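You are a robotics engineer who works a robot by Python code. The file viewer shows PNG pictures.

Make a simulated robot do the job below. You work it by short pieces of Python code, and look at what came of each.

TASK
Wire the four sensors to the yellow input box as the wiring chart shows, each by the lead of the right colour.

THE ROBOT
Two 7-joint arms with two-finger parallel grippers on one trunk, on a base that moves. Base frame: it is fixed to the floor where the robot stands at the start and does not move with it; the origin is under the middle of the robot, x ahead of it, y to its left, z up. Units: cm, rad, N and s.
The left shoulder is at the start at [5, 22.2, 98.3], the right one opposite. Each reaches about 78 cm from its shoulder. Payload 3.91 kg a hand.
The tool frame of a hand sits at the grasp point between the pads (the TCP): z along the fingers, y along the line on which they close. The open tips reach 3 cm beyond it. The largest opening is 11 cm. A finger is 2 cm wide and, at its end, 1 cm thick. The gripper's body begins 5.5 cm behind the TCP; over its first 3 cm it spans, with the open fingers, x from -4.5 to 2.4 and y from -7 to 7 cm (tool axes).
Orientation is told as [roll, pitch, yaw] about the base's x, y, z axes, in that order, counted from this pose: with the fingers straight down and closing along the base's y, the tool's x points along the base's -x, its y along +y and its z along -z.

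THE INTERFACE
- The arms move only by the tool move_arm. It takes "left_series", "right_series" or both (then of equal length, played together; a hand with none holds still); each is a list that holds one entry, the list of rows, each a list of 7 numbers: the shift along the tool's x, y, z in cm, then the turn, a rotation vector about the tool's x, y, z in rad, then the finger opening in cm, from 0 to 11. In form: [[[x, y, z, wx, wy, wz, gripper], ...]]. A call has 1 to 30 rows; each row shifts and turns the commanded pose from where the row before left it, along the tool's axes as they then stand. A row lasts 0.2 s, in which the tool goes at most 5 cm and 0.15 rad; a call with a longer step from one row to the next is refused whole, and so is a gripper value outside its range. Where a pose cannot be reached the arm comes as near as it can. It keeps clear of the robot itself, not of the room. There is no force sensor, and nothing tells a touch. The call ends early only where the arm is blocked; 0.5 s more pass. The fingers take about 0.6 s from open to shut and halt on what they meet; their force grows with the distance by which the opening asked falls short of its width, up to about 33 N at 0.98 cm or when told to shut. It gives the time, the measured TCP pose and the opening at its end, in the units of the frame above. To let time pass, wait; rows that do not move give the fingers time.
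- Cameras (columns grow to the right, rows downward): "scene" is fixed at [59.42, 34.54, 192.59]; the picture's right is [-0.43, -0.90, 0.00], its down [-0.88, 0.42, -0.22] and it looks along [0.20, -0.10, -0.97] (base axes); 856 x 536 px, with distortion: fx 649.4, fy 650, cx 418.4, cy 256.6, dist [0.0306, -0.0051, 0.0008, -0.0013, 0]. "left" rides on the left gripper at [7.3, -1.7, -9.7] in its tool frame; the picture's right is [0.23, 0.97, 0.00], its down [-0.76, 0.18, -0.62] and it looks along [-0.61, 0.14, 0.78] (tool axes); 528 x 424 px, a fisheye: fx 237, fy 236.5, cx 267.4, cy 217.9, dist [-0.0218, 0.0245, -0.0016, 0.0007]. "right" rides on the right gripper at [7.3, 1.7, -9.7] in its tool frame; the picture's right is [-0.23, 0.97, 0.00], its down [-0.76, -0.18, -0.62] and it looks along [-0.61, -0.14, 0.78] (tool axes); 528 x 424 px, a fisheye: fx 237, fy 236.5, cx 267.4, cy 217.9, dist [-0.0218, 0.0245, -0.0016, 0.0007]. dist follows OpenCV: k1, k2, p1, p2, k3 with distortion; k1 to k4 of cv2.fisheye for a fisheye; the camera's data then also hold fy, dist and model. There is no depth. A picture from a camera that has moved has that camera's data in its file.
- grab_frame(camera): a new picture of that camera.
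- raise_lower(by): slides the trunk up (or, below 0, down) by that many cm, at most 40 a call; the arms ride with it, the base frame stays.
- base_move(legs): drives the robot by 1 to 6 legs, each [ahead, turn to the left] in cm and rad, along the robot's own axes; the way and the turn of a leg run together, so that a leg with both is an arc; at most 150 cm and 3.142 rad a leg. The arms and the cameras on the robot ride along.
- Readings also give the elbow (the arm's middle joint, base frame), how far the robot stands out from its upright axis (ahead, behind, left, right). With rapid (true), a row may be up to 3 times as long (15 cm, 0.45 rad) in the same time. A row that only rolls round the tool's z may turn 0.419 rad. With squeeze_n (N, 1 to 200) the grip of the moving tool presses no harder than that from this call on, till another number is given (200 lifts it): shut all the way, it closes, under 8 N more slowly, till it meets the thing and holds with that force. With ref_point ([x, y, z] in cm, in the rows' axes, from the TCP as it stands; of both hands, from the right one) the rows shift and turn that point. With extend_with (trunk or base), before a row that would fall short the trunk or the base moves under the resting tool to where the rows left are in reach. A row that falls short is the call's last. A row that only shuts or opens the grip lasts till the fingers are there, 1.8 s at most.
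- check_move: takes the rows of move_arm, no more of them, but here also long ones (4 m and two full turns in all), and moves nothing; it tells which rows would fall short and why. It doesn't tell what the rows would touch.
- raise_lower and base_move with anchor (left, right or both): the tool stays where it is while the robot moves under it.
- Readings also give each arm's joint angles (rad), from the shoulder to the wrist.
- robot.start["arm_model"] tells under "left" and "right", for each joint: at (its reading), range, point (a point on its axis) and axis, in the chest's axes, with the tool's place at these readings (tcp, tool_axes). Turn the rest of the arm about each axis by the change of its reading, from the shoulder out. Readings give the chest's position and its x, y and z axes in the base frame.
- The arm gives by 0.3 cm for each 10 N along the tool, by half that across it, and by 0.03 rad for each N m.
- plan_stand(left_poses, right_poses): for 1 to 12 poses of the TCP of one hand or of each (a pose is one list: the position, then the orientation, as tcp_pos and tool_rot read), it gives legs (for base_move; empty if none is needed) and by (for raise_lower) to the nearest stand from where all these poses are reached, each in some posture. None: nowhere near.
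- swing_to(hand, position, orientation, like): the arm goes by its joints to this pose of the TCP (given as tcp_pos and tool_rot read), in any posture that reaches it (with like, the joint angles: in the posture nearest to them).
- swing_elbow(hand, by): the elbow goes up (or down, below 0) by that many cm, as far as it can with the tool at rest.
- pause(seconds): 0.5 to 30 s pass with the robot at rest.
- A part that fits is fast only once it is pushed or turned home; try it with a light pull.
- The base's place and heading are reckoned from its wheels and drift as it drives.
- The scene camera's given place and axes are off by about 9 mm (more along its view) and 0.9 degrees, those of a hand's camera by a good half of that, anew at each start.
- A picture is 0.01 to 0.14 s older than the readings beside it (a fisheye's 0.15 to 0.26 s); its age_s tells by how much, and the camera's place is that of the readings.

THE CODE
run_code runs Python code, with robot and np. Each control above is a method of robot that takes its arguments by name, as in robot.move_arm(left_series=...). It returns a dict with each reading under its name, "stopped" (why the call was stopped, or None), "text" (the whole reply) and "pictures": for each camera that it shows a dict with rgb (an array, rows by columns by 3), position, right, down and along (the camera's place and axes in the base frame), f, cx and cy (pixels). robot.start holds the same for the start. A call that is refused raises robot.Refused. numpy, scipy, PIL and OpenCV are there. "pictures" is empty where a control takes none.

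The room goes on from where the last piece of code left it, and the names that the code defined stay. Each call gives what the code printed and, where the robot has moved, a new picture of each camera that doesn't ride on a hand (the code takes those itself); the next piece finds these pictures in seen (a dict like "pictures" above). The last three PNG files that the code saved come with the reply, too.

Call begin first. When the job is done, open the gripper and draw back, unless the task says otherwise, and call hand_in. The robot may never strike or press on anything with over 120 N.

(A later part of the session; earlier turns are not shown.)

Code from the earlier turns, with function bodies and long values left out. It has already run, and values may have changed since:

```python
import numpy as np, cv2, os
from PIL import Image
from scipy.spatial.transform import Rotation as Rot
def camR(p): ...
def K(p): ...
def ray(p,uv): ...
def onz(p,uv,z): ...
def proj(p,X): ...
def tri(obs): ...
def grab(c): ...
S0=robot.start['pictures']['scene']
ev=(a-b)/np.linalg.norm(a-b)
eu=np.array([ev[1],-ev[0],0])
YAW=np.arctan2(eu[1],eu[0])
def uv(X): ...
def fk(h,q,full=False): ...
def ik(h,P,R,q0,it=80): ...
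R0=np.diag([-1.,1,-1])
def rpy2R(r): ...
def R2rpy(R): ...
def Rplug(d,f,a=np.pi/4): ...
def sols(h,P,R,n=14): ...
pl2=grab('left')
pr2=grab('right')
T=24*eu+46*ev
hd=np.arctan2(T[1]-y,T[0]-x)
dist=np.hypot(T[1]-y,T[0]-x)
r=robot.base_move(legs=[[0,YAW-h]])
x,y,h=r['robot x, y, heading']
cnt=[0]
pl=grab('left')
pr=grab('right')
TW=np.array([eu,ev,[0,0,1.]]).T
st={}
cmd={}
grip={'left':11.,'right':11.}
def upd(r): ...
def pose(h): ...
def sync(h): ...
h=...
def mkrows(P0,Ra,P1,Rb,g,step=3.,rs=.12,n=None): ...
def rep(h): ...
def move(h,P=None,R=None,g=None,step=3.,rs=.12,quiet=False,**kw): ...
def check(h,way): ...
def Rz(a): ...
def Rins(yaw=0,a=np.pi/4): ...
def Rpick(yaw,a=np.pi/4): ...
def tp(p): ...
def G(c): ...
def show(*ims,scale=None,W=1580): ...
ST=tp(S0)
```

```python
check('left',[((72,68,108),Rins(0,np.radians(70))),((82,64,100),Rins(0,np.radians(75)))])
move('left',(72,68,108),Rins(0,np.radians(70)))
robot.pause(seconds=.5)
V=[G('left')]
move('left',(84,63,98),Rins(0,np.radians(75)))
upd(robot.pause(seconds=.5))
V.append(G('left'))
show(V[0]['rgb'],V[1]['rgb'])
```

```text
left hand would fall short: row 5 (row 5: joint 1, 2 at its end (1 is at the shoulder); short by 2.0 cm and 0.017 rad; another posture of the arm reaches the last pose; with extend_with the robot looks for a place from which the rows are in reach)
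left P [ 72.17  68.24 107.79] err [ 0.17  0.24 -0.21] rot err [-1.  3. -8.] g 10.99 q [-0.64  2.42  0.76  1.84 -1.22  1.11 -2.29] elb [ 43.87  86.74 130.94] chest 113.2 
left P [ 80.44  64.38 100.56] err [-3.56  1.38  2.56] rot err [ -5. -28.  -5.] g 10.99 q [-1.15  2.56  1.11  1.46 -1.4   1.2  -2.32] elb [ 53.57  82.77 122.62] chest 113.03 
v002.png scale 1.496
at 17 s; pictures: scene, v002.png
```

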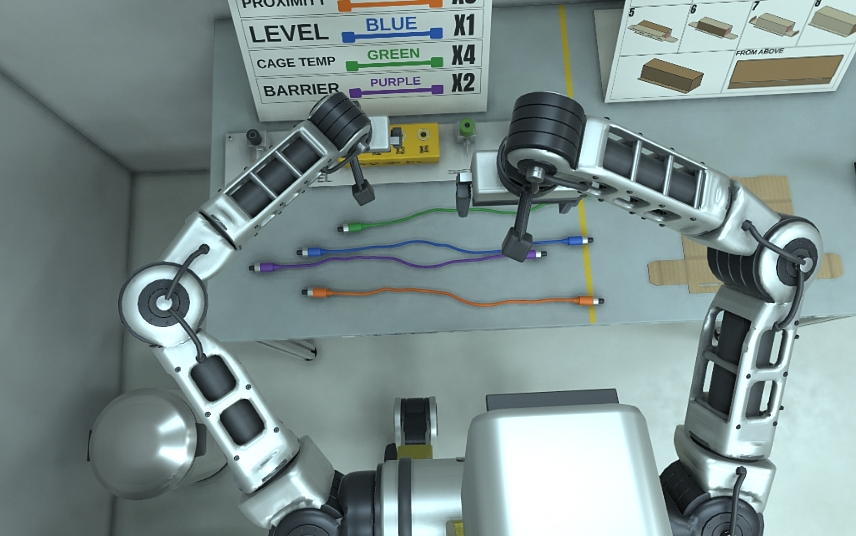

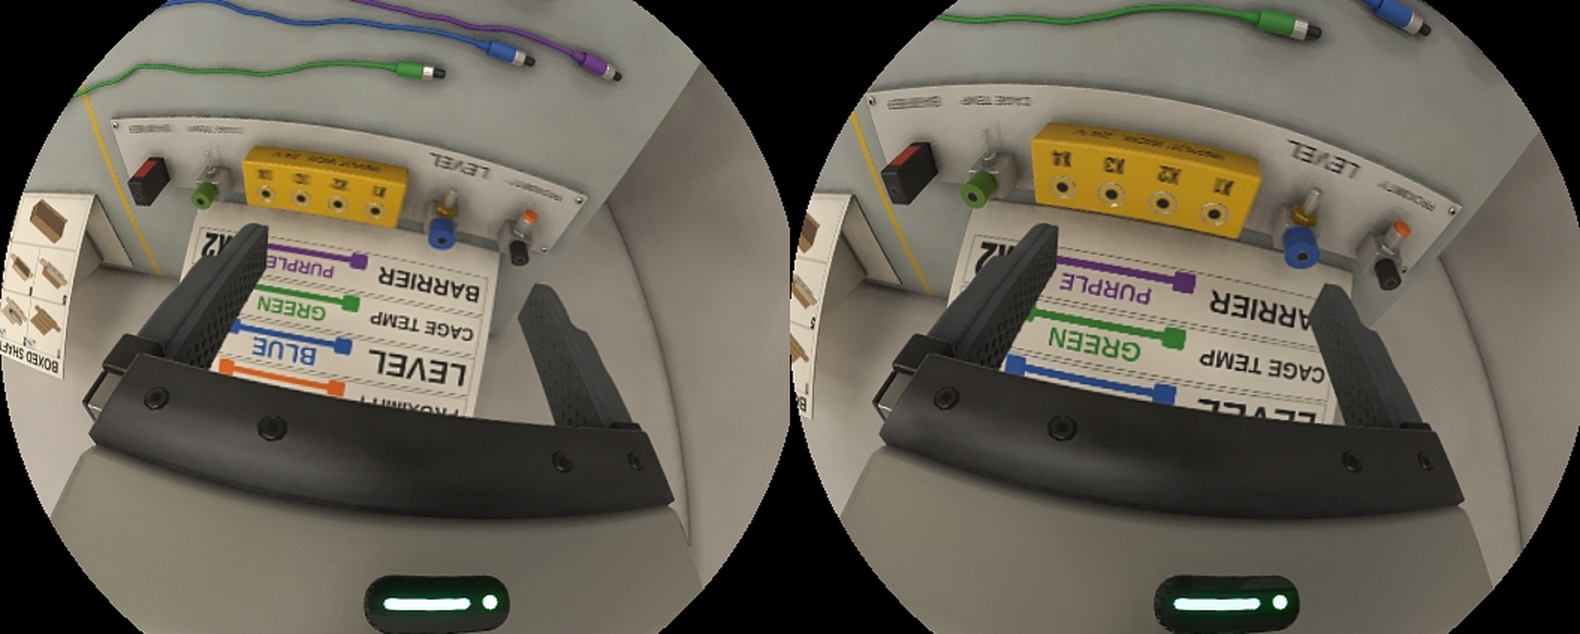

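```python
sync('left')
move('left',(62,72,115),Rins(0,np.radians(70)))
def tochest(P,R):
    C=np.array(st['chest axes']).T
    return C.T@(TW@np.array(P,float)-np.array(st['chest position'])), C.T@TW@R
def swing(h,P,R,like):
    q,e=ik(h,*tochest(P,R),like); print('ik',q,e)
    r=upd(robot.swing_to(hand=h,position=[float(x) for x in TW@np.array(P,float)],orientation=[float(x) for x in R2rpy(TW@R)],like=[float(x) for x in q]))
    cmd[h]=(np.array(P,float),R); rep(h)
QN=[1.06,0.87,-1.06,1.37,0.87,-0.91,0.53]
swing('left',(66,72,112),Rins(0,np.radians(55)),QN)
```

```text
left P [ 62.17  71.71 115.05] err [ 0.17 -0.29  0.05] rot err [6. 4. 4.] g 10.99 q [-0.54  2.07  1.11  2.07 -1.23  1.57 -2.21] elb [ 38.39  93.7  126.26] chest 113.06 
ik [ 1.43  1.09 -0.81  2.21  1.34 -1.81  0.97] 1.5626366588956344e-05
left P [ 65.87  72.02 112.01] err [-0.13  0.02  0.01] rot err [ 2. -0. -3.] g 10.99 q [ 1.45  1.12 -0.87  2.23  1.35 -1.76  0.97] elb [ 43.49  94.19 113.45] chest 113.66
at 24 s; pictures: scene
```

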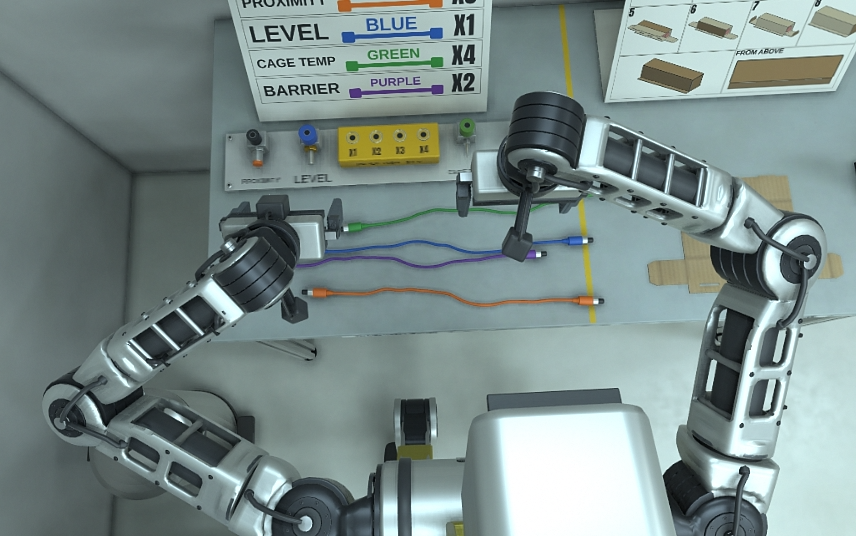

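```python
def move(h,P=None,R=None,g=None,step=3.,rs=.12,quiet=False,tol=.7,**kw):
    P0,Ra=cmd[h]; P=P0 if P is None else np.array(P,float); R=Ra if R is None else R
    if g is not None: grip[h]=float(g)
    rows=mkrows(P0,Ra,P,R,grip[h],step,rs)
    for i in range(0,len(rows),30):
        r=upd(robot.move_arm(**{h+'_series':[rows[i:i+30]]},**kw))
        if r['stopped']:
            cmd[h]=(P,R); rep(h); sync(h); raise RuntimeError('STOPPED '+str(r['stopped']))
    cmd[h]=(P,R)
    if np.linalg.norm(pose(h)[0]-P)>tol:
        rep(h); print(r['text'][-400:]); sync(h); raise RuntimeError('SHORT')
    if not quiet: rep(h)
def settle(s=.5): upd(robot.pause(seconds=s))
move('right',(64,22,114),Rins(0,np.radians(80)))
swing('right',(66,20,112),Rins(0,np.radians(55)),QN)
move('left',(80,64,102),Rins(0,np.radians(70))); settle(); V.append(G('left')); rep('left')
move('left',(88,62,94),Rins(0,np.radians(70))); settle(); V.append(G('left')); rep('left')
show(V[-1]['rgb'])
```

```text
right P [ 63.82  22.05 114.13] err [-0.18  0.05  0.13] rot err [ 3.  1. -1.] g 11.01 q [ 2.08  0.99 -1.52  1.92 -1.28  1.81 -2.17] elb [ 44.77   0.07 122.66] chest 113.86 
ik [ 1.4   1.1  -0.82  2.22  1.33 -1.78  0.96] 1.169372107057698e-05
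right P [ 66.02  19.98 111.94] err [ 0.02 -0.02 -0.06] rot err [ 4. -2. -1.] g 11.01 q [ 1.52  1.13 -0.95  2.21  1.37 -1.73  0.98] elb [ 43.18  -2.56 113.96] chest 113.4 
left P [ 79.77  63.94 101.95] err [-0.23 -0.06 -0.05] rot err [ 5. -3. -3.] g 10.99 q [ 1.41  0.6  -1.12  1.54  1.15 -1.69  0.81] elb [ 54.83  83.44 110.2 ] chest 113.41 
left P [ 79.76  63.96 101.98] err [-0.24 -0.04 -0.02] rot err [ 2. -4. -2.] g 10.99 q [ 1.41  0.61 -1.12  1.54  1.15 -1.69  0.82] elb [ 54.55  83.54 110.41] chest 113.4 
left P [87.73 62.02 94.07] err [-0.27  0.02  0.07] rot err [ 4.  3. -3.] g 10.99 q [ 1.35  0.38 -1.2   1.07  1.04 -1.44  0.63] elb [ 57.27  77.14 108.14] chest 113.76 
left P [87.7  62.03 94.08] err [-0.3   0.03  0.08] rot err [ 4.  1. -1.] g 10.99 q [ 1.35  0.38 -1.2   1.07  1.04 -1.44  0.63] elb [ 57.23  77.23 108.23] chest 113.76 
v003.png scale 2.83
at 35 s; pictures: scene, v003.png
```

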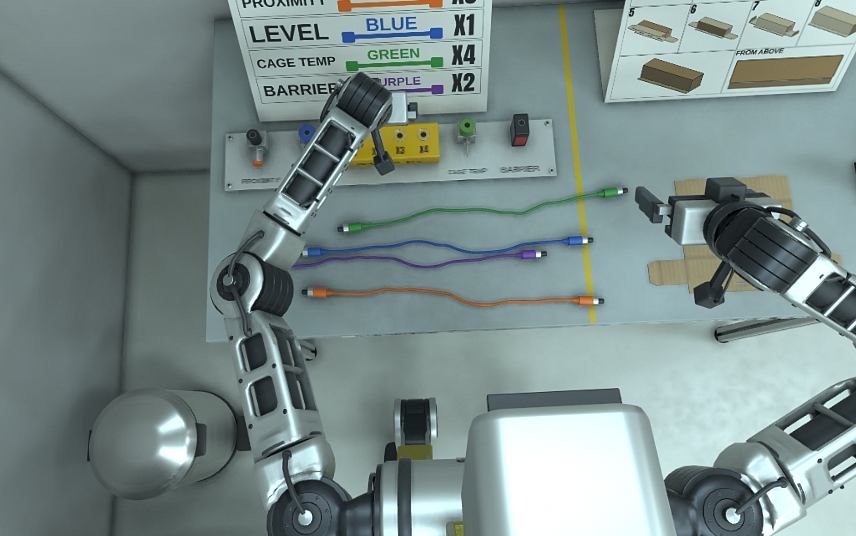

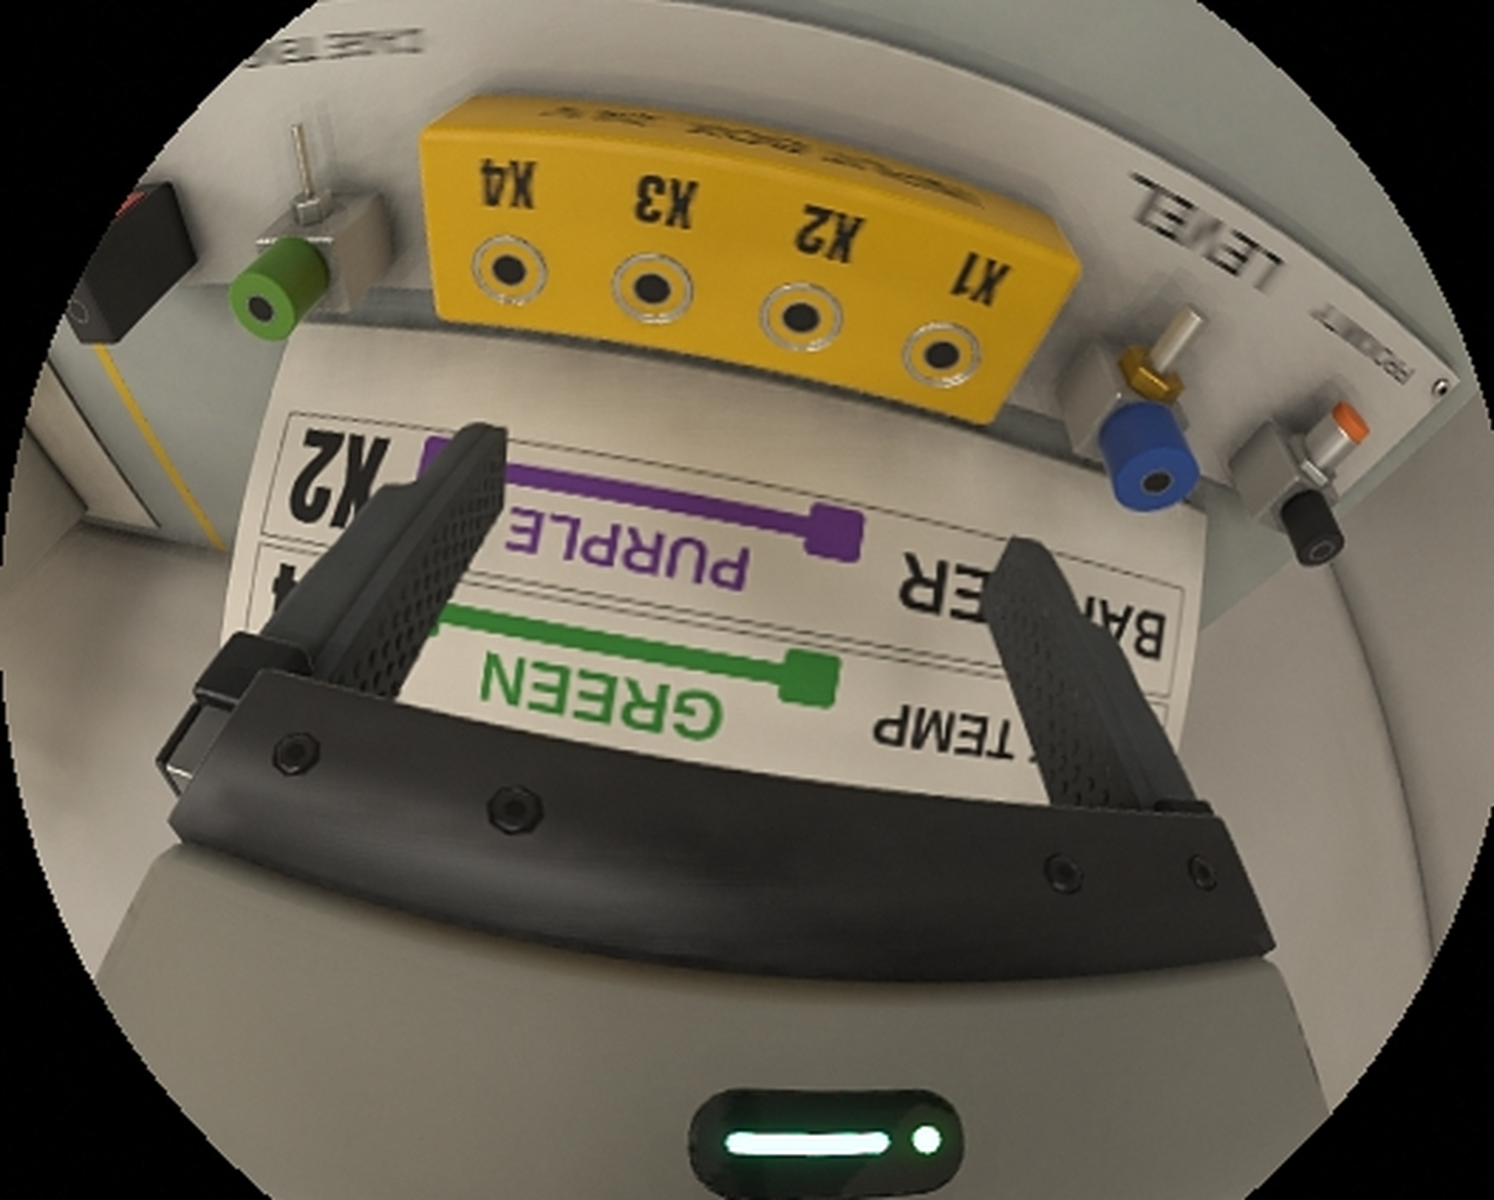

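```python
d2r=np.radians
def look(h,P,R):
    move(h,P,R,quiet=True); settle(); p=G(h); V.append(p); rep(h); return p
def Rx(a): return Rot.from_euler('x',a).as_matrix()
look('left',(84,60,95),Rins(d2r(-35),d2r(55)))
look('left',(84,72,96),Rins(0,d2r(45)))
look('left',(86,79,96),Rins(d2r(-10),d2r(65)))
look('left',(84,72,99),Rins(d2r(30),d2r(65)))
look('left',(80,70,99),Rins(d2r(-60),d2r(65)))
look('left',(78,70,100),Rx(d2r(-25))@Rins(0,d2r(60)))
move('left',(66,76,108),Rins(0,d2r(55)))
look('right',(78,36,102),Rins(0,d2r(70)))
look('right',(86,37,96),Rins(0,d2r(68)))
look('right',(84,46,96),Rins(d2r(30),d2r(55)))
look('right',(84,38,96),Rins(d2r(5),d2r(45)))
look('right',(80,40,99),Rins(d2r(60),d2r(65)))
look('right',(80,38,100),Rx(d2r(25))@Rins(0,d2r(60)))
look('right',(80,32,100),Rins(d2r(-30),d2r(65)))
move('right',(66,18,108),Rins(0,d2r(55)))
print(len(V))
show(np.vstack([np.hstack([V[i+j]['rgb'][:300] for j in range(3)]) for i in (4,7)]))
show(np.vstack([np.hstack([V[i+j]['rgb'][:300] for j in range(3)]) for i in (10,13)]))
```

```text
left P [84.12 59.98 94.89] err [ 0.12 -0.02 -0.11] rot err [ 1. -2.  1.] g 10.99 q [ 1.2   0.63 -1.11  1.48  1.16 -1.16  0.15] elb [ 53.05  84.42 105.53] chest 113.76 
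left P [83.98 72.06 96.21] err [-0.02  0.06  0.21] rot err [-2.  1.  1.] g 10.99 q [ 1.1   0.87 -1.06  1.7   0.75 -1.16  0.81] elb [ 48.04  89.72 105.44] chest 113.78 
left P [86.13 79.09 95.99] err [ 0.13  0.09 -0.01] rot err [2. 0. 1.] g 10.99 q [ 1.27  0.79 -1.05  1.21  1.19 -1.34  0.16] elb [ 51.06  87.9  107.88] chest 113.78 
left P [84.31 71.95 99.04] err [ 0.31 -0.05  0.04] rot err [ 1. -3. -2.] g 10.99 q [ 1.37  0.62 -1.14  1.36  0.93 -1.66  1.13] elb [ 54.42  83.92 109.23] chest 113.36 
left P [80.09 69.97 99.07] err [ 0.09 -0.03  0.07] rot err [-0. -1. -1.] g 10.99 q [ 1.3   0.81 -1.04  1.38  1.54 -1.48 -0.53] elb [ 50.59  88.57 108.71] chest 113.66 
left P [78.03 70.03 99.92] err [ 0.03  0.03 -0.08] rot err [-1.  1. -4.] g 10.99 q [ 1.13  1.01 -0.95  1.76  1.37 -1.18  0.78] elb [ 45.56  92.46 107.49] chest 113.77 
left P [ 66.11  76.07 108.1 ] err [0.11 0.07 0.1 ] rot err [-0. -4. -4.] g 10.99 q [ 1.29  1.32 -0.86  2.25  1.32 -1.56  0.86] elb [ 37.76  96.72 113.04] chest 113.77 
right P [ 77.9   36.18 101.82] err [-0.1   0.18 -0.18] rot err [-2. -2. -1.] g 11.01 q [ 1.45  0.44 -1.21  1.56  1.14 -1.7   1.01] elb [ 56.48  12.98 111.11] chest 113.77 
right P [85.86 36.99 95.81] err [-0.14 -0.01 -0.19] rot err [-4. -0.  0.] g 11.01 q [ 1.4   0.27 -1.26  1.14  1.02 -1.47  0.81] elb [ 57.72  17.33 109.13] chest 113.77 
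right P [84.22 45.91 96.05] err [ 0.22 -0.09  0.05] rot err [ 3.  2. -3.] g 11.01 q [ 1.34  0.27 -1.28  1.33  1.01 -1.19  0.51] elb [ 57.83  17.7  107.44] chest 113.48 
right P [84.25 38.26 96.01] err [0.25 0.26 0.01] rot err [ 0. -1.  3.] g 11.01 q [ 1.27  0.44 -1.3   1.58  0.63 -1.28  1.04] elb [ 55.61  12.61 106.22] chest 113.8 
right P [80.16 39.97 99.15] err [ 0.16 -0.03  0.15] rot err [ 2. -1.  4.] g 11.01 q [ 1.41  0.44 -1.23  1.37  1.45 -1.37 -0.17] elb [ 56.49  12.81 110.41] chest 113.79 
right P [ 79.87  38.02 100.02] err [-0.13  0.02  0.02] rot err [-0.  1. -0.] g 11.01 q [ 1.29  0.59 -1.16  1.68  1.12 -1.22  1.14] elb [ 53.8    8.55 107.46] chest 113.78 
right P [ 79.97  31.9  100.11] err [-0.03 -0.1   0.11] rot err [-4. -0. -1.] g 11.01 q [ 1.47  0.44 -1.31  1.49  1.01 -1.75  1.47] elb [ 56.64  12.67 111.61] chest 113.92 
right P [ 65.86  18.1  107.83] err [-0.14  0.1  -0.17] rot err [-5. -1. -6.] g 11.01 q [ 1.48  1.26 -1.06  2.27  1.31 -1.58  0.95] elb [ 39.5   -3.9  113.29] chest 113.35 
17
v004.png scale 0.997
v005.png scale 0.997
at 69 s; pictures: scene, v004.png, v005.png
```

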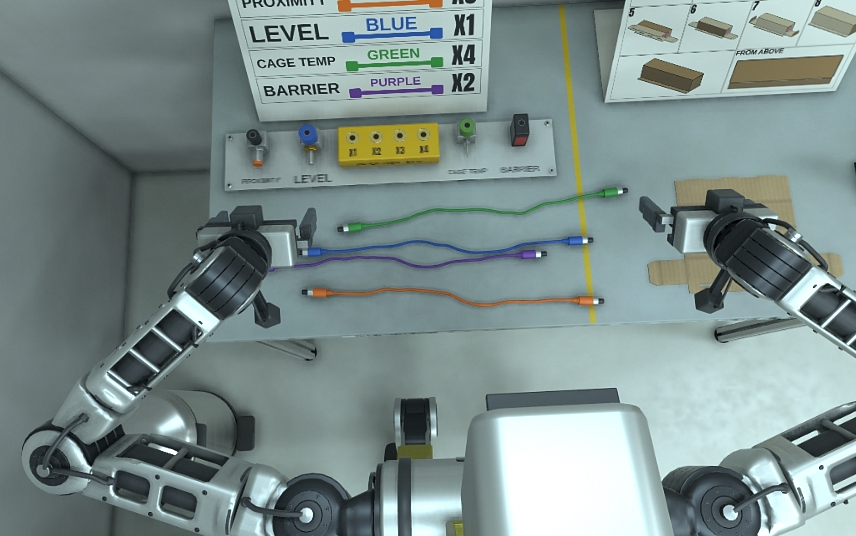

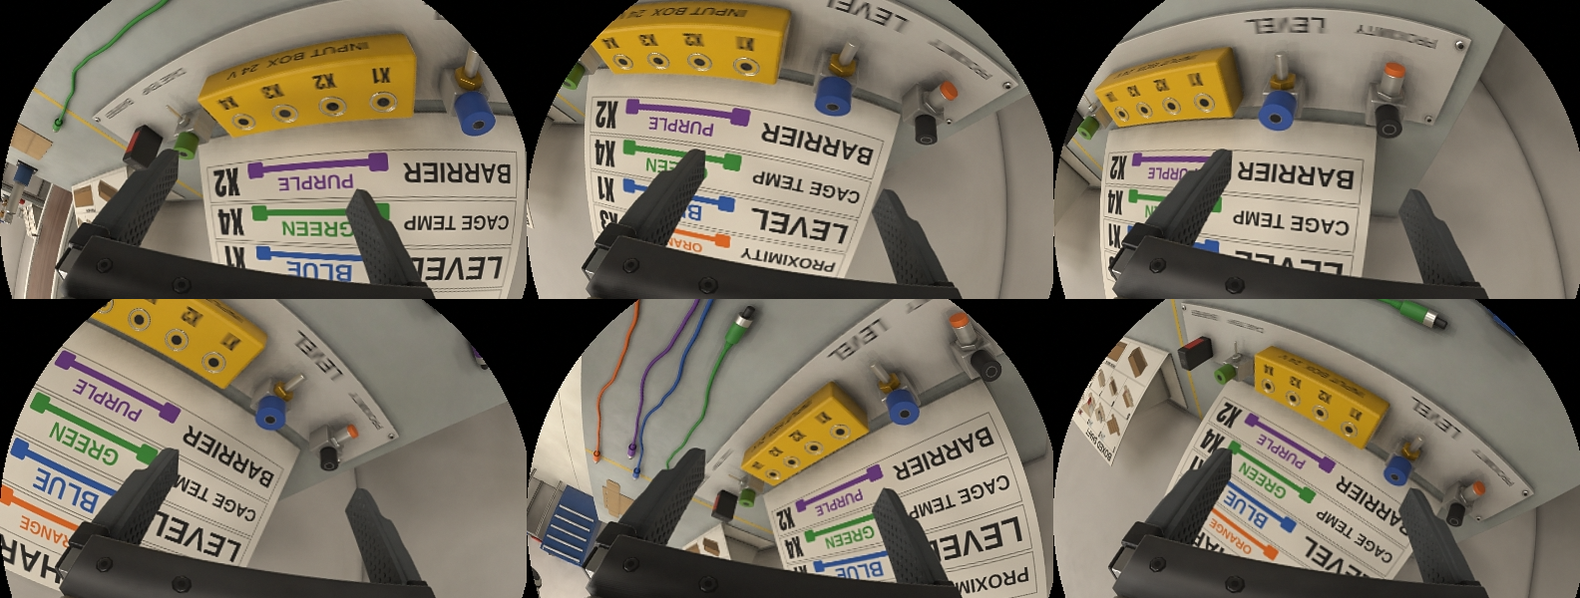

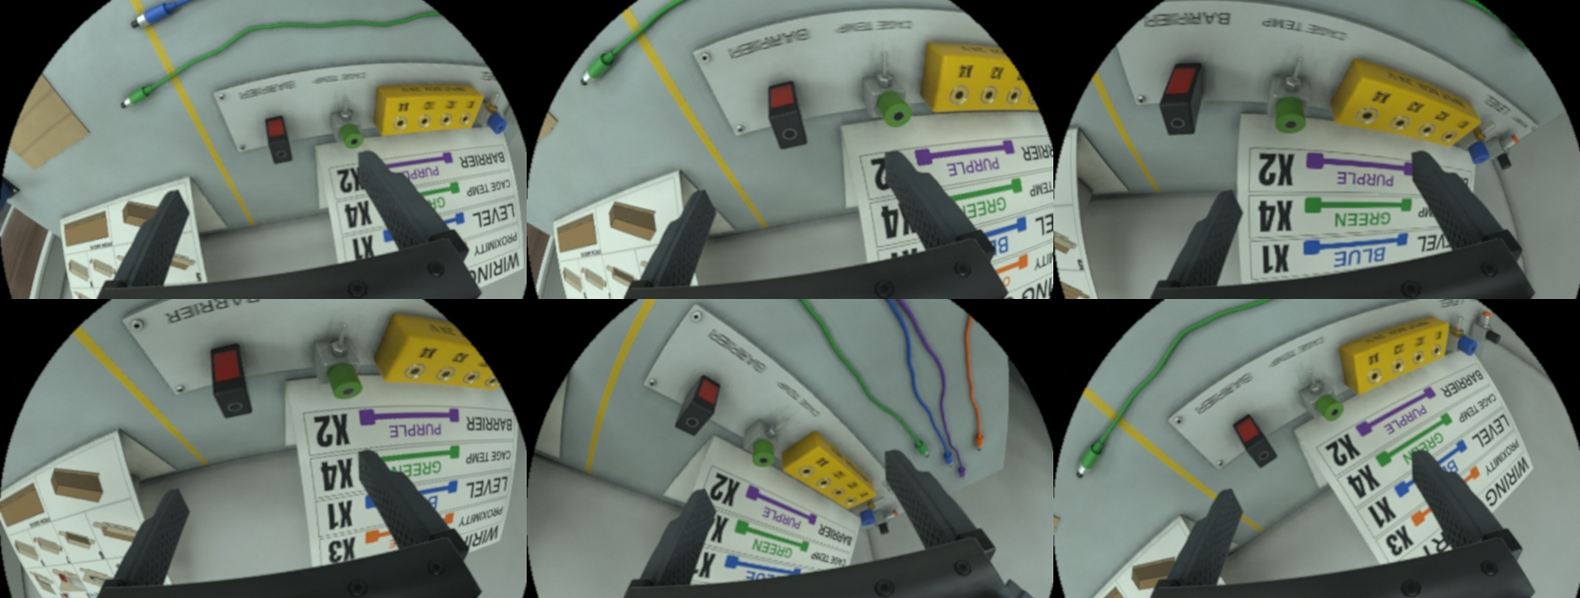

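```python
s=2.83
man={'X4':[(3,(509/s,269/s)),(4,(244,121)),(5,(623-528,62)),(11,(961-528,95))],
'X3':[(3,(652/s,288/s)),(4,(285,114)),(5,(657-528,61))],
'X2':[(3,(800/s,317/s)),(4,(333,106)),(5,(701-528,62)),(7,(177,40))],
'X1':[(3,(941/s,355/s)),(4,(384,102)),(5,(747-528,67)),(7,(214,62))],
'lev':[(3,(1155/s,482/s)),(4,(480,122)),(5,(835-528,106)),(6,(1279-1056,119)),(8,(907-528,114))],
'prox':[(3,(1321/s,550/s)),(5,(928-528,137)),(6,(1392-1056,128)),(8,(995-528,73))],
'cage':[(3,(259/s,308/s)),(11,(900-528,117)),(12,(1294-1056,123)),(13,(349,90))],
'barr':[(11,(792-528,135)),(12,(1184-1056,125)),(13,(236,108)),(14,(695-528,123))],
'sFL':[(5,(1012-528,86)),(6,(1465-1056,45)),(7,(392,136))],
'sBL':[(5,(952-528,120)),(6,(1437-1056,120))],
'sFR':[(11,(707-528,58)),(13,(137,25)),(14,(700-528,17))],
'sBR':[(11,(742-528,129)),(13,(181,89)),(14,(655-528,83))]}
PT={}
for k,o in man.items():
    X,e=tri([(V[i],u) for i,u in o]); PT[k]=X; print(k,X,e)
def rect(p,C,half=1.2,res=.04,ax=((0,-1,0),(-1,0,0))):
    n=int(round(half/res)); g=np.arange(-n,n+1)*res
    A,B=np.meshgrid(g,g); X=np.array(C)+A[...,None]*np.array(ax[0])+B[...,None]*np.array(ax[1])
    m=proj(p,X.reshape(-1,3)).reshape(2*n+1,2*n+1,2).astype(np.float32)
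    return cv2.remap(p['rgb'],m[...,0],m[...,1],cv2.INTER_CUBIC)
names=list(PT)
show(np.vstack([np.hstack([rect(p,PT[k]) for p in V]) for k in names]))
```

```text
X4 [87.48 54.18 84.62] [0.23, 0.3, 0.23, 0.15]
X3 [87.53 58.21 84.53] [0.13, 0.29, 0.28]
X2 [87.57 62.35 84.36] [0.15, 0.36, 0.1, 0.36]
X1 [87.35 66.54 84.62] [0.2, 0.38, 0.12, 0.39]
lev [88.19 74.66 86.25] [0.16, 0.27, 0.35, 0.26, 0.34]
prox [88.17 84.29 86.23] [0.29, 0.46, 0.33, 0.5]
cage [87.98 46.4  86.57] [0.21, 0.29, 0.22, 0.44]
barr [88.89 36.9  85.91] [0.07, 0.24, 0.2, 0.13]
sFL [80.67 90.07 80.22] [0.29, 0.12, 0.34]
sBL [91.09 91.21 79.19] [0.03, 0.03]
sFR [81.48 30.97 79.83] [0.08, 0.05, 0.04]
sBR [91.36 30.92 79.58] [0.12, 0.1, 0.05]
v006.png scale 1.524
at 69 s; pictures: v006.png
```

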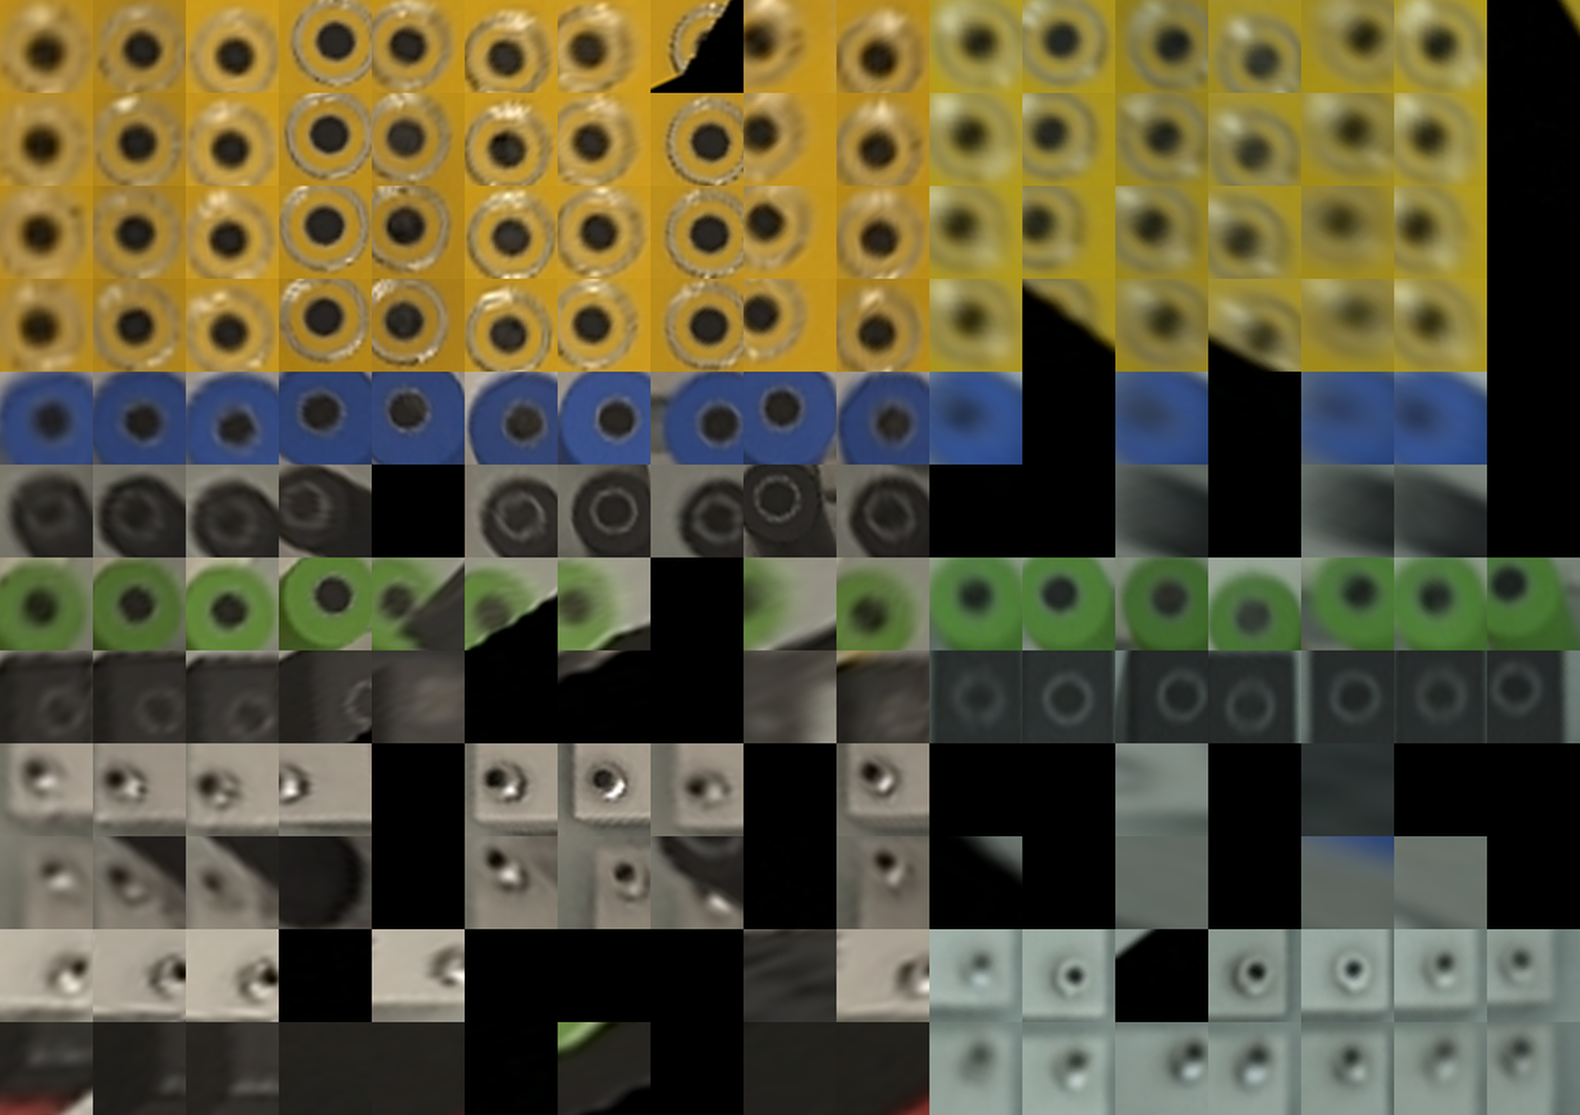

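```python
from scipy.optimize import least_squares
def det(p,C,kind,half=1.7,res=.04):
    im=rect(p,C,half,res).astype(np.float32); g=im.max(2) if kind=='disc' else im.mean(2)
    n=18 if kind=='disc' else 18; a=np.arange(-n,n+1)*res; rr=np.hypot(*np.meshgrid(a,a))
    t=(1/(1+np.exp(-(rr-.47)/.06))) if kind=='disc' else np.exp(-((rr-.52)/.1)**2)
    m=(rr<=.72).astype(np.float32)
    c=cv2.matchTemplate(g,t.astype(np.float32),cv2.TM_CCOEFF_NORMED,mask=m); c=np.nan_to_num(c,nan=-1,posinf=-1,neginf=-1)
    j,i=np.unravel_index(c.argmax(),c.shape)
    if min(i,j)<1 or max(i,j)>=c.shape[0]-1: return None,0
    sub=lambda a,b,c_:(a-c_)/(2*(a-2*b+c_))
    di=i+sub(*c[j,i-1:i+2])-(c.shape[0]-1)/2; dj=j+sub(*c[j-1:j+2,i])-(c.shape[0]-1)/2
    X=np.array(C)+np.array([-dj*res,-di*res,0])
    return proj(p,X),c.max()
SK=['prox','lev','X1','X2','X3','X4','cage','barr']
# nominal mounts
MOUNT={}
for h in('left','right'):
    ps=[p for p in V if p['cam']==h]
    t=np.mean([p['tool'][1].T@(p['position']-p['tool'][0]) for p in ps],0); ts=np.std([p['tool'][1].T@(p['position']-p['tool'][0]) for p in ps],0)
    Rm=Rot.from_matrix([p['tool'][1].T@camR(p) for p in ps]).mean().as_matrix(); MOUNT[h]=(t,Rm); print(h,t,ts)
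HE={'left':np.zeros(6),'right':np.zeros(6)}
def cal(p,he=None):
    h=p['cam']; he=HE[h] if he is None else he
    if 'raw' not in p: p['raw']=(np.array(p['position']),camR(p))
    o,Rc=p['raw']; q=dict(p); q['position']=o+Rc@he[:3]; R=Rc@Rot.from_rotvec(he[3:]).as_matrix()
    q['right'],q['down'],q['along']=R.T; return q
def detect_all(Vs):
    O=[]
    for i,p in enumerate(Vs):
        q=cal(p)
        for k in SK:
            u0=proj(q,PT[k]); dd=PT[k]-q['position']; dist=np.linalg.norm(dd)
            if np.hypot(*(u0-[267,218]))>255 or not(8<u0[1]<300) or dist>33 or -dd[2]/dist<.4: continue
            u,c=det(q,PT[k],'ring' if k in('prox','barr') else 'disc')
            if c>(.6 if k in('prox','barr') else .85): O.append((i,k,u))
    return O
def BA(Vs,O):
    def f(x):
        he={'left':x[:6],'right':x[6:12]}; P=dict(zip(SK,x[12:].reshape(-1,3)))
        qs=[cal(p,he[p['cam']]) for p in Vs]
        r=[proj(qs[i],P[k])-u for i,k,u in O]
        return np.r_[np.ravel(r),x[:3]/.5*.5,x[3:6]/.01*.5,x[6:9]/.5*.5,x[9:12]/.01*.5]
    x0=np.r_[HE['left'],HE['right'],np.ravel([PT[k] for k in SK])]
    s=least_squares(f,x0,loss='soft_l1',f_scale=1.); x=s.x
    HE['left'],HE['right']=x[:6],x[6:12]
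    for k,P in zip(SK,x[12:].reshape(-1,3)): PT[k]=P
    r=f(x)[:-12].reshape(-1,2); print('n',len(O),'rms',np.sqrt((r**2).mean()))
    return r
for it in range(2):
    O=detect_all(V); res=BA(V,O)
for h in HE: print(h,HE[h][:3],HE[h][3:]*1000)
for k in SK: print(k,PT[k],sum(o[1]==k for o in O))
for i in range(len(V)): print(i,V[i]['cam'],np.mean([r for r,o in zip(res,O) if o[0]==i],0),np.std([r for r,o in zip(res,O) if o[0]==i],0))
show(np.vstack([np.hstack([rect(cal(p),PT[k]) for p in V]) for k in SK]))
```

```text
left [ 7.3  -1.78 -9.83] [0.09 0.05 0.07]
right [ 7.39  1.87 -9.76] [0.07 0.14 0.06]
n 76 rms 0.47761566944240985
n 75 rms 0.4813832580464822
left [ 0.24 -0.28  0.47] [-18.09 -12.69  -9.78]
right [-0.08 -0.1   0.78] [-2.69 -0.24 -0.97]
prox [88.43 83.83 86.31] 6
lev [88.5  74.32 86.29] 9
X1 [88.06 66.58 84.33] 10
X2 [88.08 62.37 84.34] 12
X3 [88.1  58.17 84.37] 12
X4 [88.1  53.97 84.41] 9
cage [88.58 46.31 86.47] 10
barr [88.71 36.89 86.39] 7
numpy/_core/fromnumeric.py:3860: RuntimeWarning: Mean of empty slice.
  return _methods._mean(a, axis=axis, dtype=dtype,
numpy/_core/_methods.py:144: RuntimeWarning: invalid value encountered in scalar divide
  ret = ret.dtype.type(ret / rcount)
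numpy/_core/_methods.py:222: RuntimeWarning: Degrees of freedom <= 0 for slice
  ret = _var(a, axis=axis, dtype=dtype, out=out, ddof=ddof,
numpy/_core/_methods.py:180: RuntimeWarning: invalid value encountered in divide
  arrmean = um.true_divide(arrmean, div, out=arrmean,
numpy/_core/_methods.py:214: RuntimeWarning: invalid value encountered in scalar divide
  ret = ret.dtype.type(ret / rcount)
0 left nan nan
1 left [-0.19 -0.19] [0.04 0.08]
2 left [-0.07  0.4 ] [0.17 0.07]
3 left [ 0.14 -0.35] [0.15 0.1 ]
4 left [ 0.01 -0.01] [0.25 0.34]
5 left [ 0.31 -0.11] [0.06 0.2 ]
6 left [-0.14 -0.12] [0.07 0.13]
7 left [-0.32  0.79] [0.28 0.4 ]
8 left [-0.09  0.34] [0.2  0.17]
9 left [ 0.22 -0.32] [0.22 0.23]
10 right [1.86 0.18] [0.09 0.15]
11 right [ 0.37 -0.14] [0.23 0.05]
12 right [ 0.12 -0.59] [0.12 0.12]
13 right [-0.34  1.26] [0.24 0.39]
14 right [-0.6   0.04] [0.2  0.01]
15 right [-0.15  0.15] [0.14 0.18]
16 right [-0.75 -0.48] [0.14 0.03]
v007.png scale 1.524
at 69 s; pictures: v007.png
```

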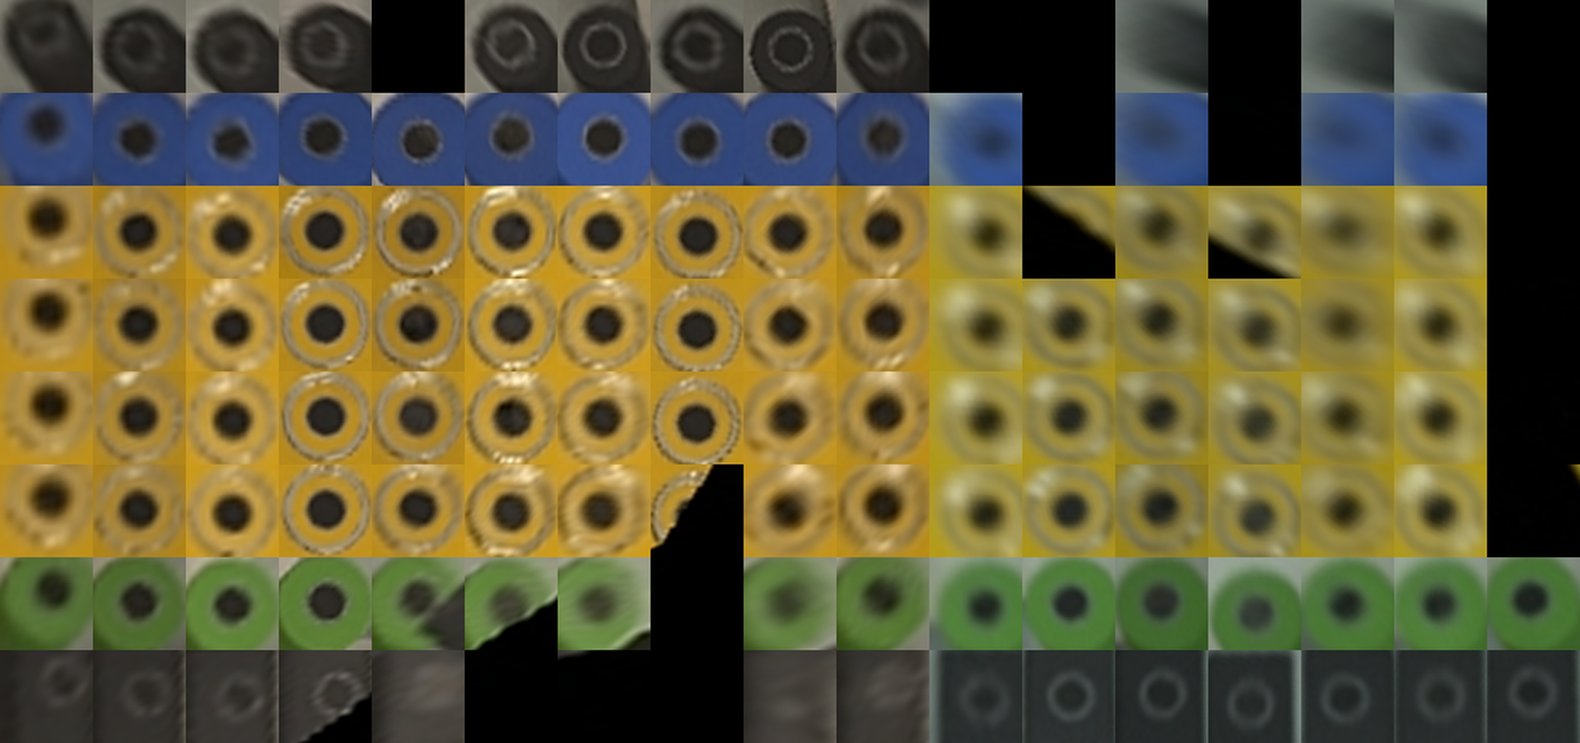

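```python
for i in range(4):
    settle(.5); p=G('left'); q=G('right')
    print(pose('left')[0],p['position'],p['tool'][1].T@(p['position']-p['tool'][0]),'|',pose('right')[0],q['position'],q['tool'][1].T@(q['position']-q['tool'][0]),st['chest position'])
W=[]
for P,R in [((70,72,96),Rins(0,d2r(85))),((72,78,94),Rins(d2r(20),d2r(80))),((66,68,95),Rins(d2r(0),d2r(85)))]:
    move('left',P,R); settle(); W.append(cal(G('left')))
move('left',(66,76,108),Rins(0,d2r(55)))
show(*[w['rgb'][:300] for w in W])
```

```text
[ 66.04  76.05 108.19] [ 54.41  74.27 111.87] [ 7.41 -1.84 -9.69] | [ 65.96  18.13 107.99] [ 54.16  19.97 111.73] [ 7.49  1.78 -9.87] [40.27, 32.8, 113.36]
[ 66.04  76.04 108.19] [ 54.41  74.27 111.87] [ 7.41 -1.83 -9.69] | [ 65.97  18.14 107.98] [ 54.17  19.99 111.73] [ 7.48  1.79 -9.87] [40.27, 32.8, 113.36]
[ 66.04  76.04 108.19] [ 54.41  74.27 111.87] [ 7.41 -1.83 -9.69] | [ 65.97  18.15 107.98] [ 54.17  19.99 111.73] [ 7.48  1.78 -9.87] [40.27, 32.8, 113.36]
[ 66.04  76.04 108.19] [ 54.41  74.27 111.87] [ 7.41 -1.83 -9.69] | [ 65.97  18.15 107.98] [ 54.17  19.99 111.73] [ 7.48  1.78 -9.87] [40.27, 32.8, 113.36]
left P [69.84 72.16 96.03] err [-0.16  0.16  0.03] rot err [ 0.  0. -1.] g 10.99 q [ 1.23  0.93 -1.08  1.81  1.36 -1.77  0.8 ] elb [ 47.86  91.24 107.84] chest 113.36 
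left P [72.17 78.   94.03] err [ 0.17 -0.    0.03] rot err [ 5. -2. -4.] g 10.99 q [ 1.17  1.02 -1.06  1.75  1.24 -1.67  0.98] elb [ 45.11  92.35 107.65] chest 113.36 
left P [65.94 67.99 95.14] err [-0.06 -0.01  0.14] rot err [ 6. -6. -4.] g 10.99 q [ 1.18  0.9  -1.07  2.    1.35 -1.8   0.99] elb [ 48.1   90.33 106.9 ] chest 113.36 
left P [ 65.79  75.92 108.15] err [-0.21 -0.08  0.15] rot err [ 4. -0. -4.] g 10.99 q [ 1.29  1.31 -0.83  2.26  1.33 -1.59  0.86] elb [ 38.26  96.58 112.08] chest 113.35 
v008.png scale 0.997
at 78 s; pictures: scene, v008.png
```

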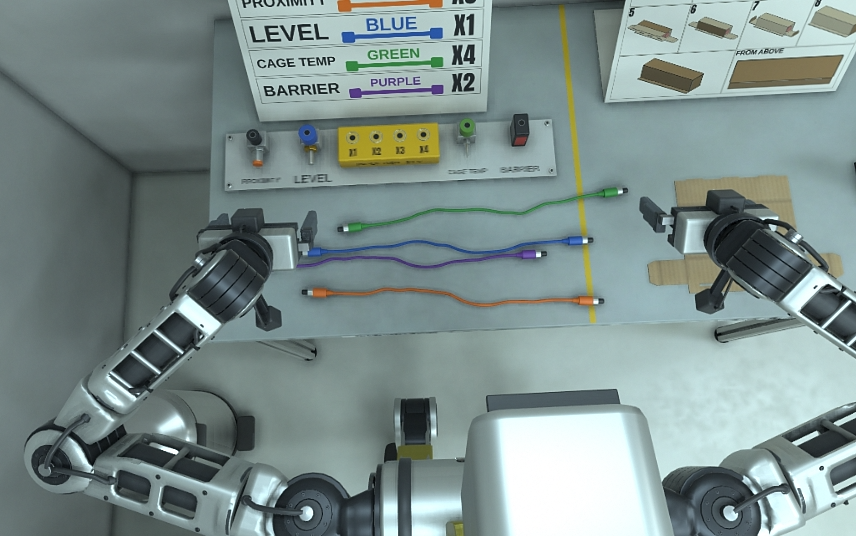

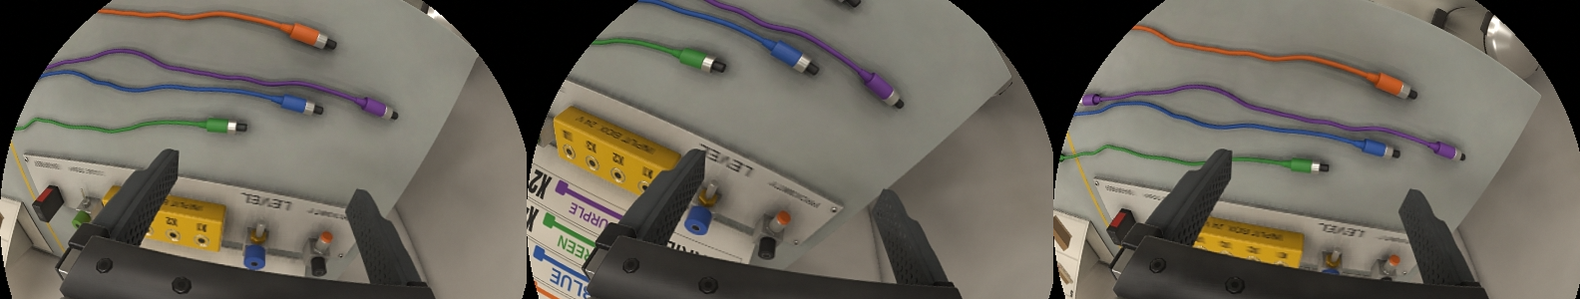

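```python
s=1/.997
for n,o in dict(gr=[(0,(233,127)),(1,(708-527,65)),(2,(1314-1054,166))],bl=[(0,(311,107)),(1,(803-527,66)),(2,(1387-1054,152))],pu=[(0,(387,112)),(1,(892-527,97)),(2,(1457-1054,154))],orr=[(0,(322,42)),(2,(1405-1054,91))]).items():
    print(n,tri([(W[i],np.array(u)*s) for i,u in o]))
def grid(im,C,half,res,sc=1):
    im=cv2.resize(im,None,fx=sc,fy=sc,interpolation=cv2.INTER_CUBIC); n=int(round(half/res))
    for k in range(int(np.ceil(C[1]-half)),int(np.floor(C[1]+half))+1):
        x=int(round(((C[1]-k)/res+n+.5)*sc-.5)); cv2.line(im,(x,0),(x,8),(255,255,0),1); cv2.putText(im,str(k),(x-8,20),0,.35,(255,255,0),1)
    for k in range(int(np.ceil(C[0]-half)),int(np.floor(C[0]+half))+1):
        y=int(round(((C[0]-k)/res+n+.5)*sc-.5)); cv2.line(im,(0,y),(8,y),(255,255,0),1); cv2.putText(im,str(k),(10,y+4),0,.35,(255,255,0),1)
    return im
C=np.array([72,67,80.3])
Vs=W+[cal(V[i]) for i in (2,8,1)]
ims=[grid(rect(p,C,4,.016),C,4,.016) for p in Vs]
show(np.vstack([np.hstack(ims[:3]),np.hstack(ims[3:])]),scale=1)
```

```text
gr (array([72.7 , 68.23, 80.21]), [0.19, 0.05, 0.15])
bl (array([68.42, 75.8 , 80.46]), [0.27, 0.05, 0.24])
pu (array([65.7 , 83.86, 81.06]), [0.05, 0.03, 0.02])
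orr (array([61.23, 74.93, 80.42]), [0.04, 0.04])
v009.png scale 1
at 78 s; pictures: v009.png
```

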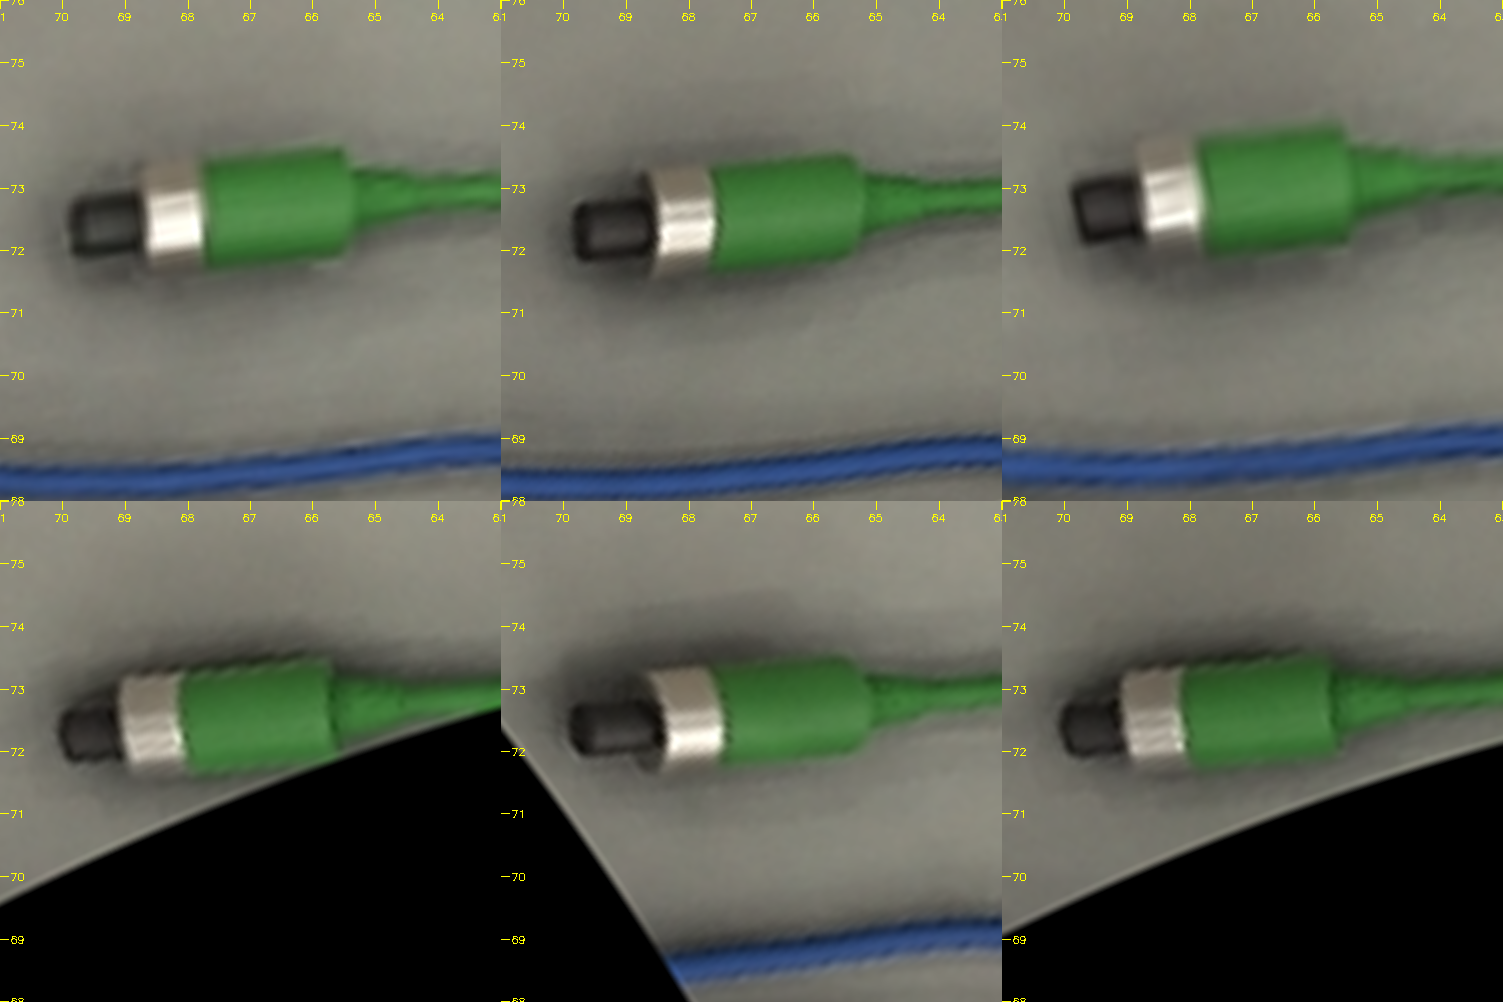

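```python
# calibrated camera in the tool frame
def camtool(h):
    ps=[cal(p) for p in V+W if p['cam']==h]
    t=np.mean([p['tool'][1].T@(p['position']-p['tool'][0]) for p in ps],0)
    Rm=Rot.from_matrix([p['tool'][1].T@camR(p) for p in ps]).mean().as_matrix(); return t,Rm
CT={h:camtool(h) for h in('left','right')}; print(CT)
def intool(p):
    t,Rm=CT[p['cam']]; q=dict(p); q['position']=t; q['right'],q['down'],q['along']=Rm.T; return q
def toolfromcam(p):
    p=cal(p); t,Rm=CT[p['cam']]; R=camR(p)@Rm.T; return p['position']-R@t,R
ims=[]
for p in (V[6],V[13]):
    for y in(-5.5,5.5):
        im=rect(intool(p),(0,y,1),3.5,.02,ax=((1,0,0),(0,0,1))).copy(); im=np.clip(im*1.6,0,255).astype(np.uint8)
        f=lambda x,z:(int(175+x/.02),int(175+(z-1)/.02))
        cv2.rectangle(im,f(-1,-2),f(1,3),(255,0,0),1); cv2.circle(im,f(0,0),3,(0,255,0)); ims.append(im)
show(*ims)
```

```text
{'left': (array([ 7.3 , -1.54, -9.27]), array([[ 0.23, -0.75, -0.62],
       [ 0.97,  0.18,  0.13],
       [ 0.02, -0.64,  0.77]])), 'right': (array([ 7.  ,  1.7 , -9.09]), array([[-0.23, -0.76, -0.61],
       [ 0.97, -0.18, -0.14],
       [-0.  , -0.63,  0.78]]))}
v010.png scale 1.125
at 78 s; pictures: v010.png
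```

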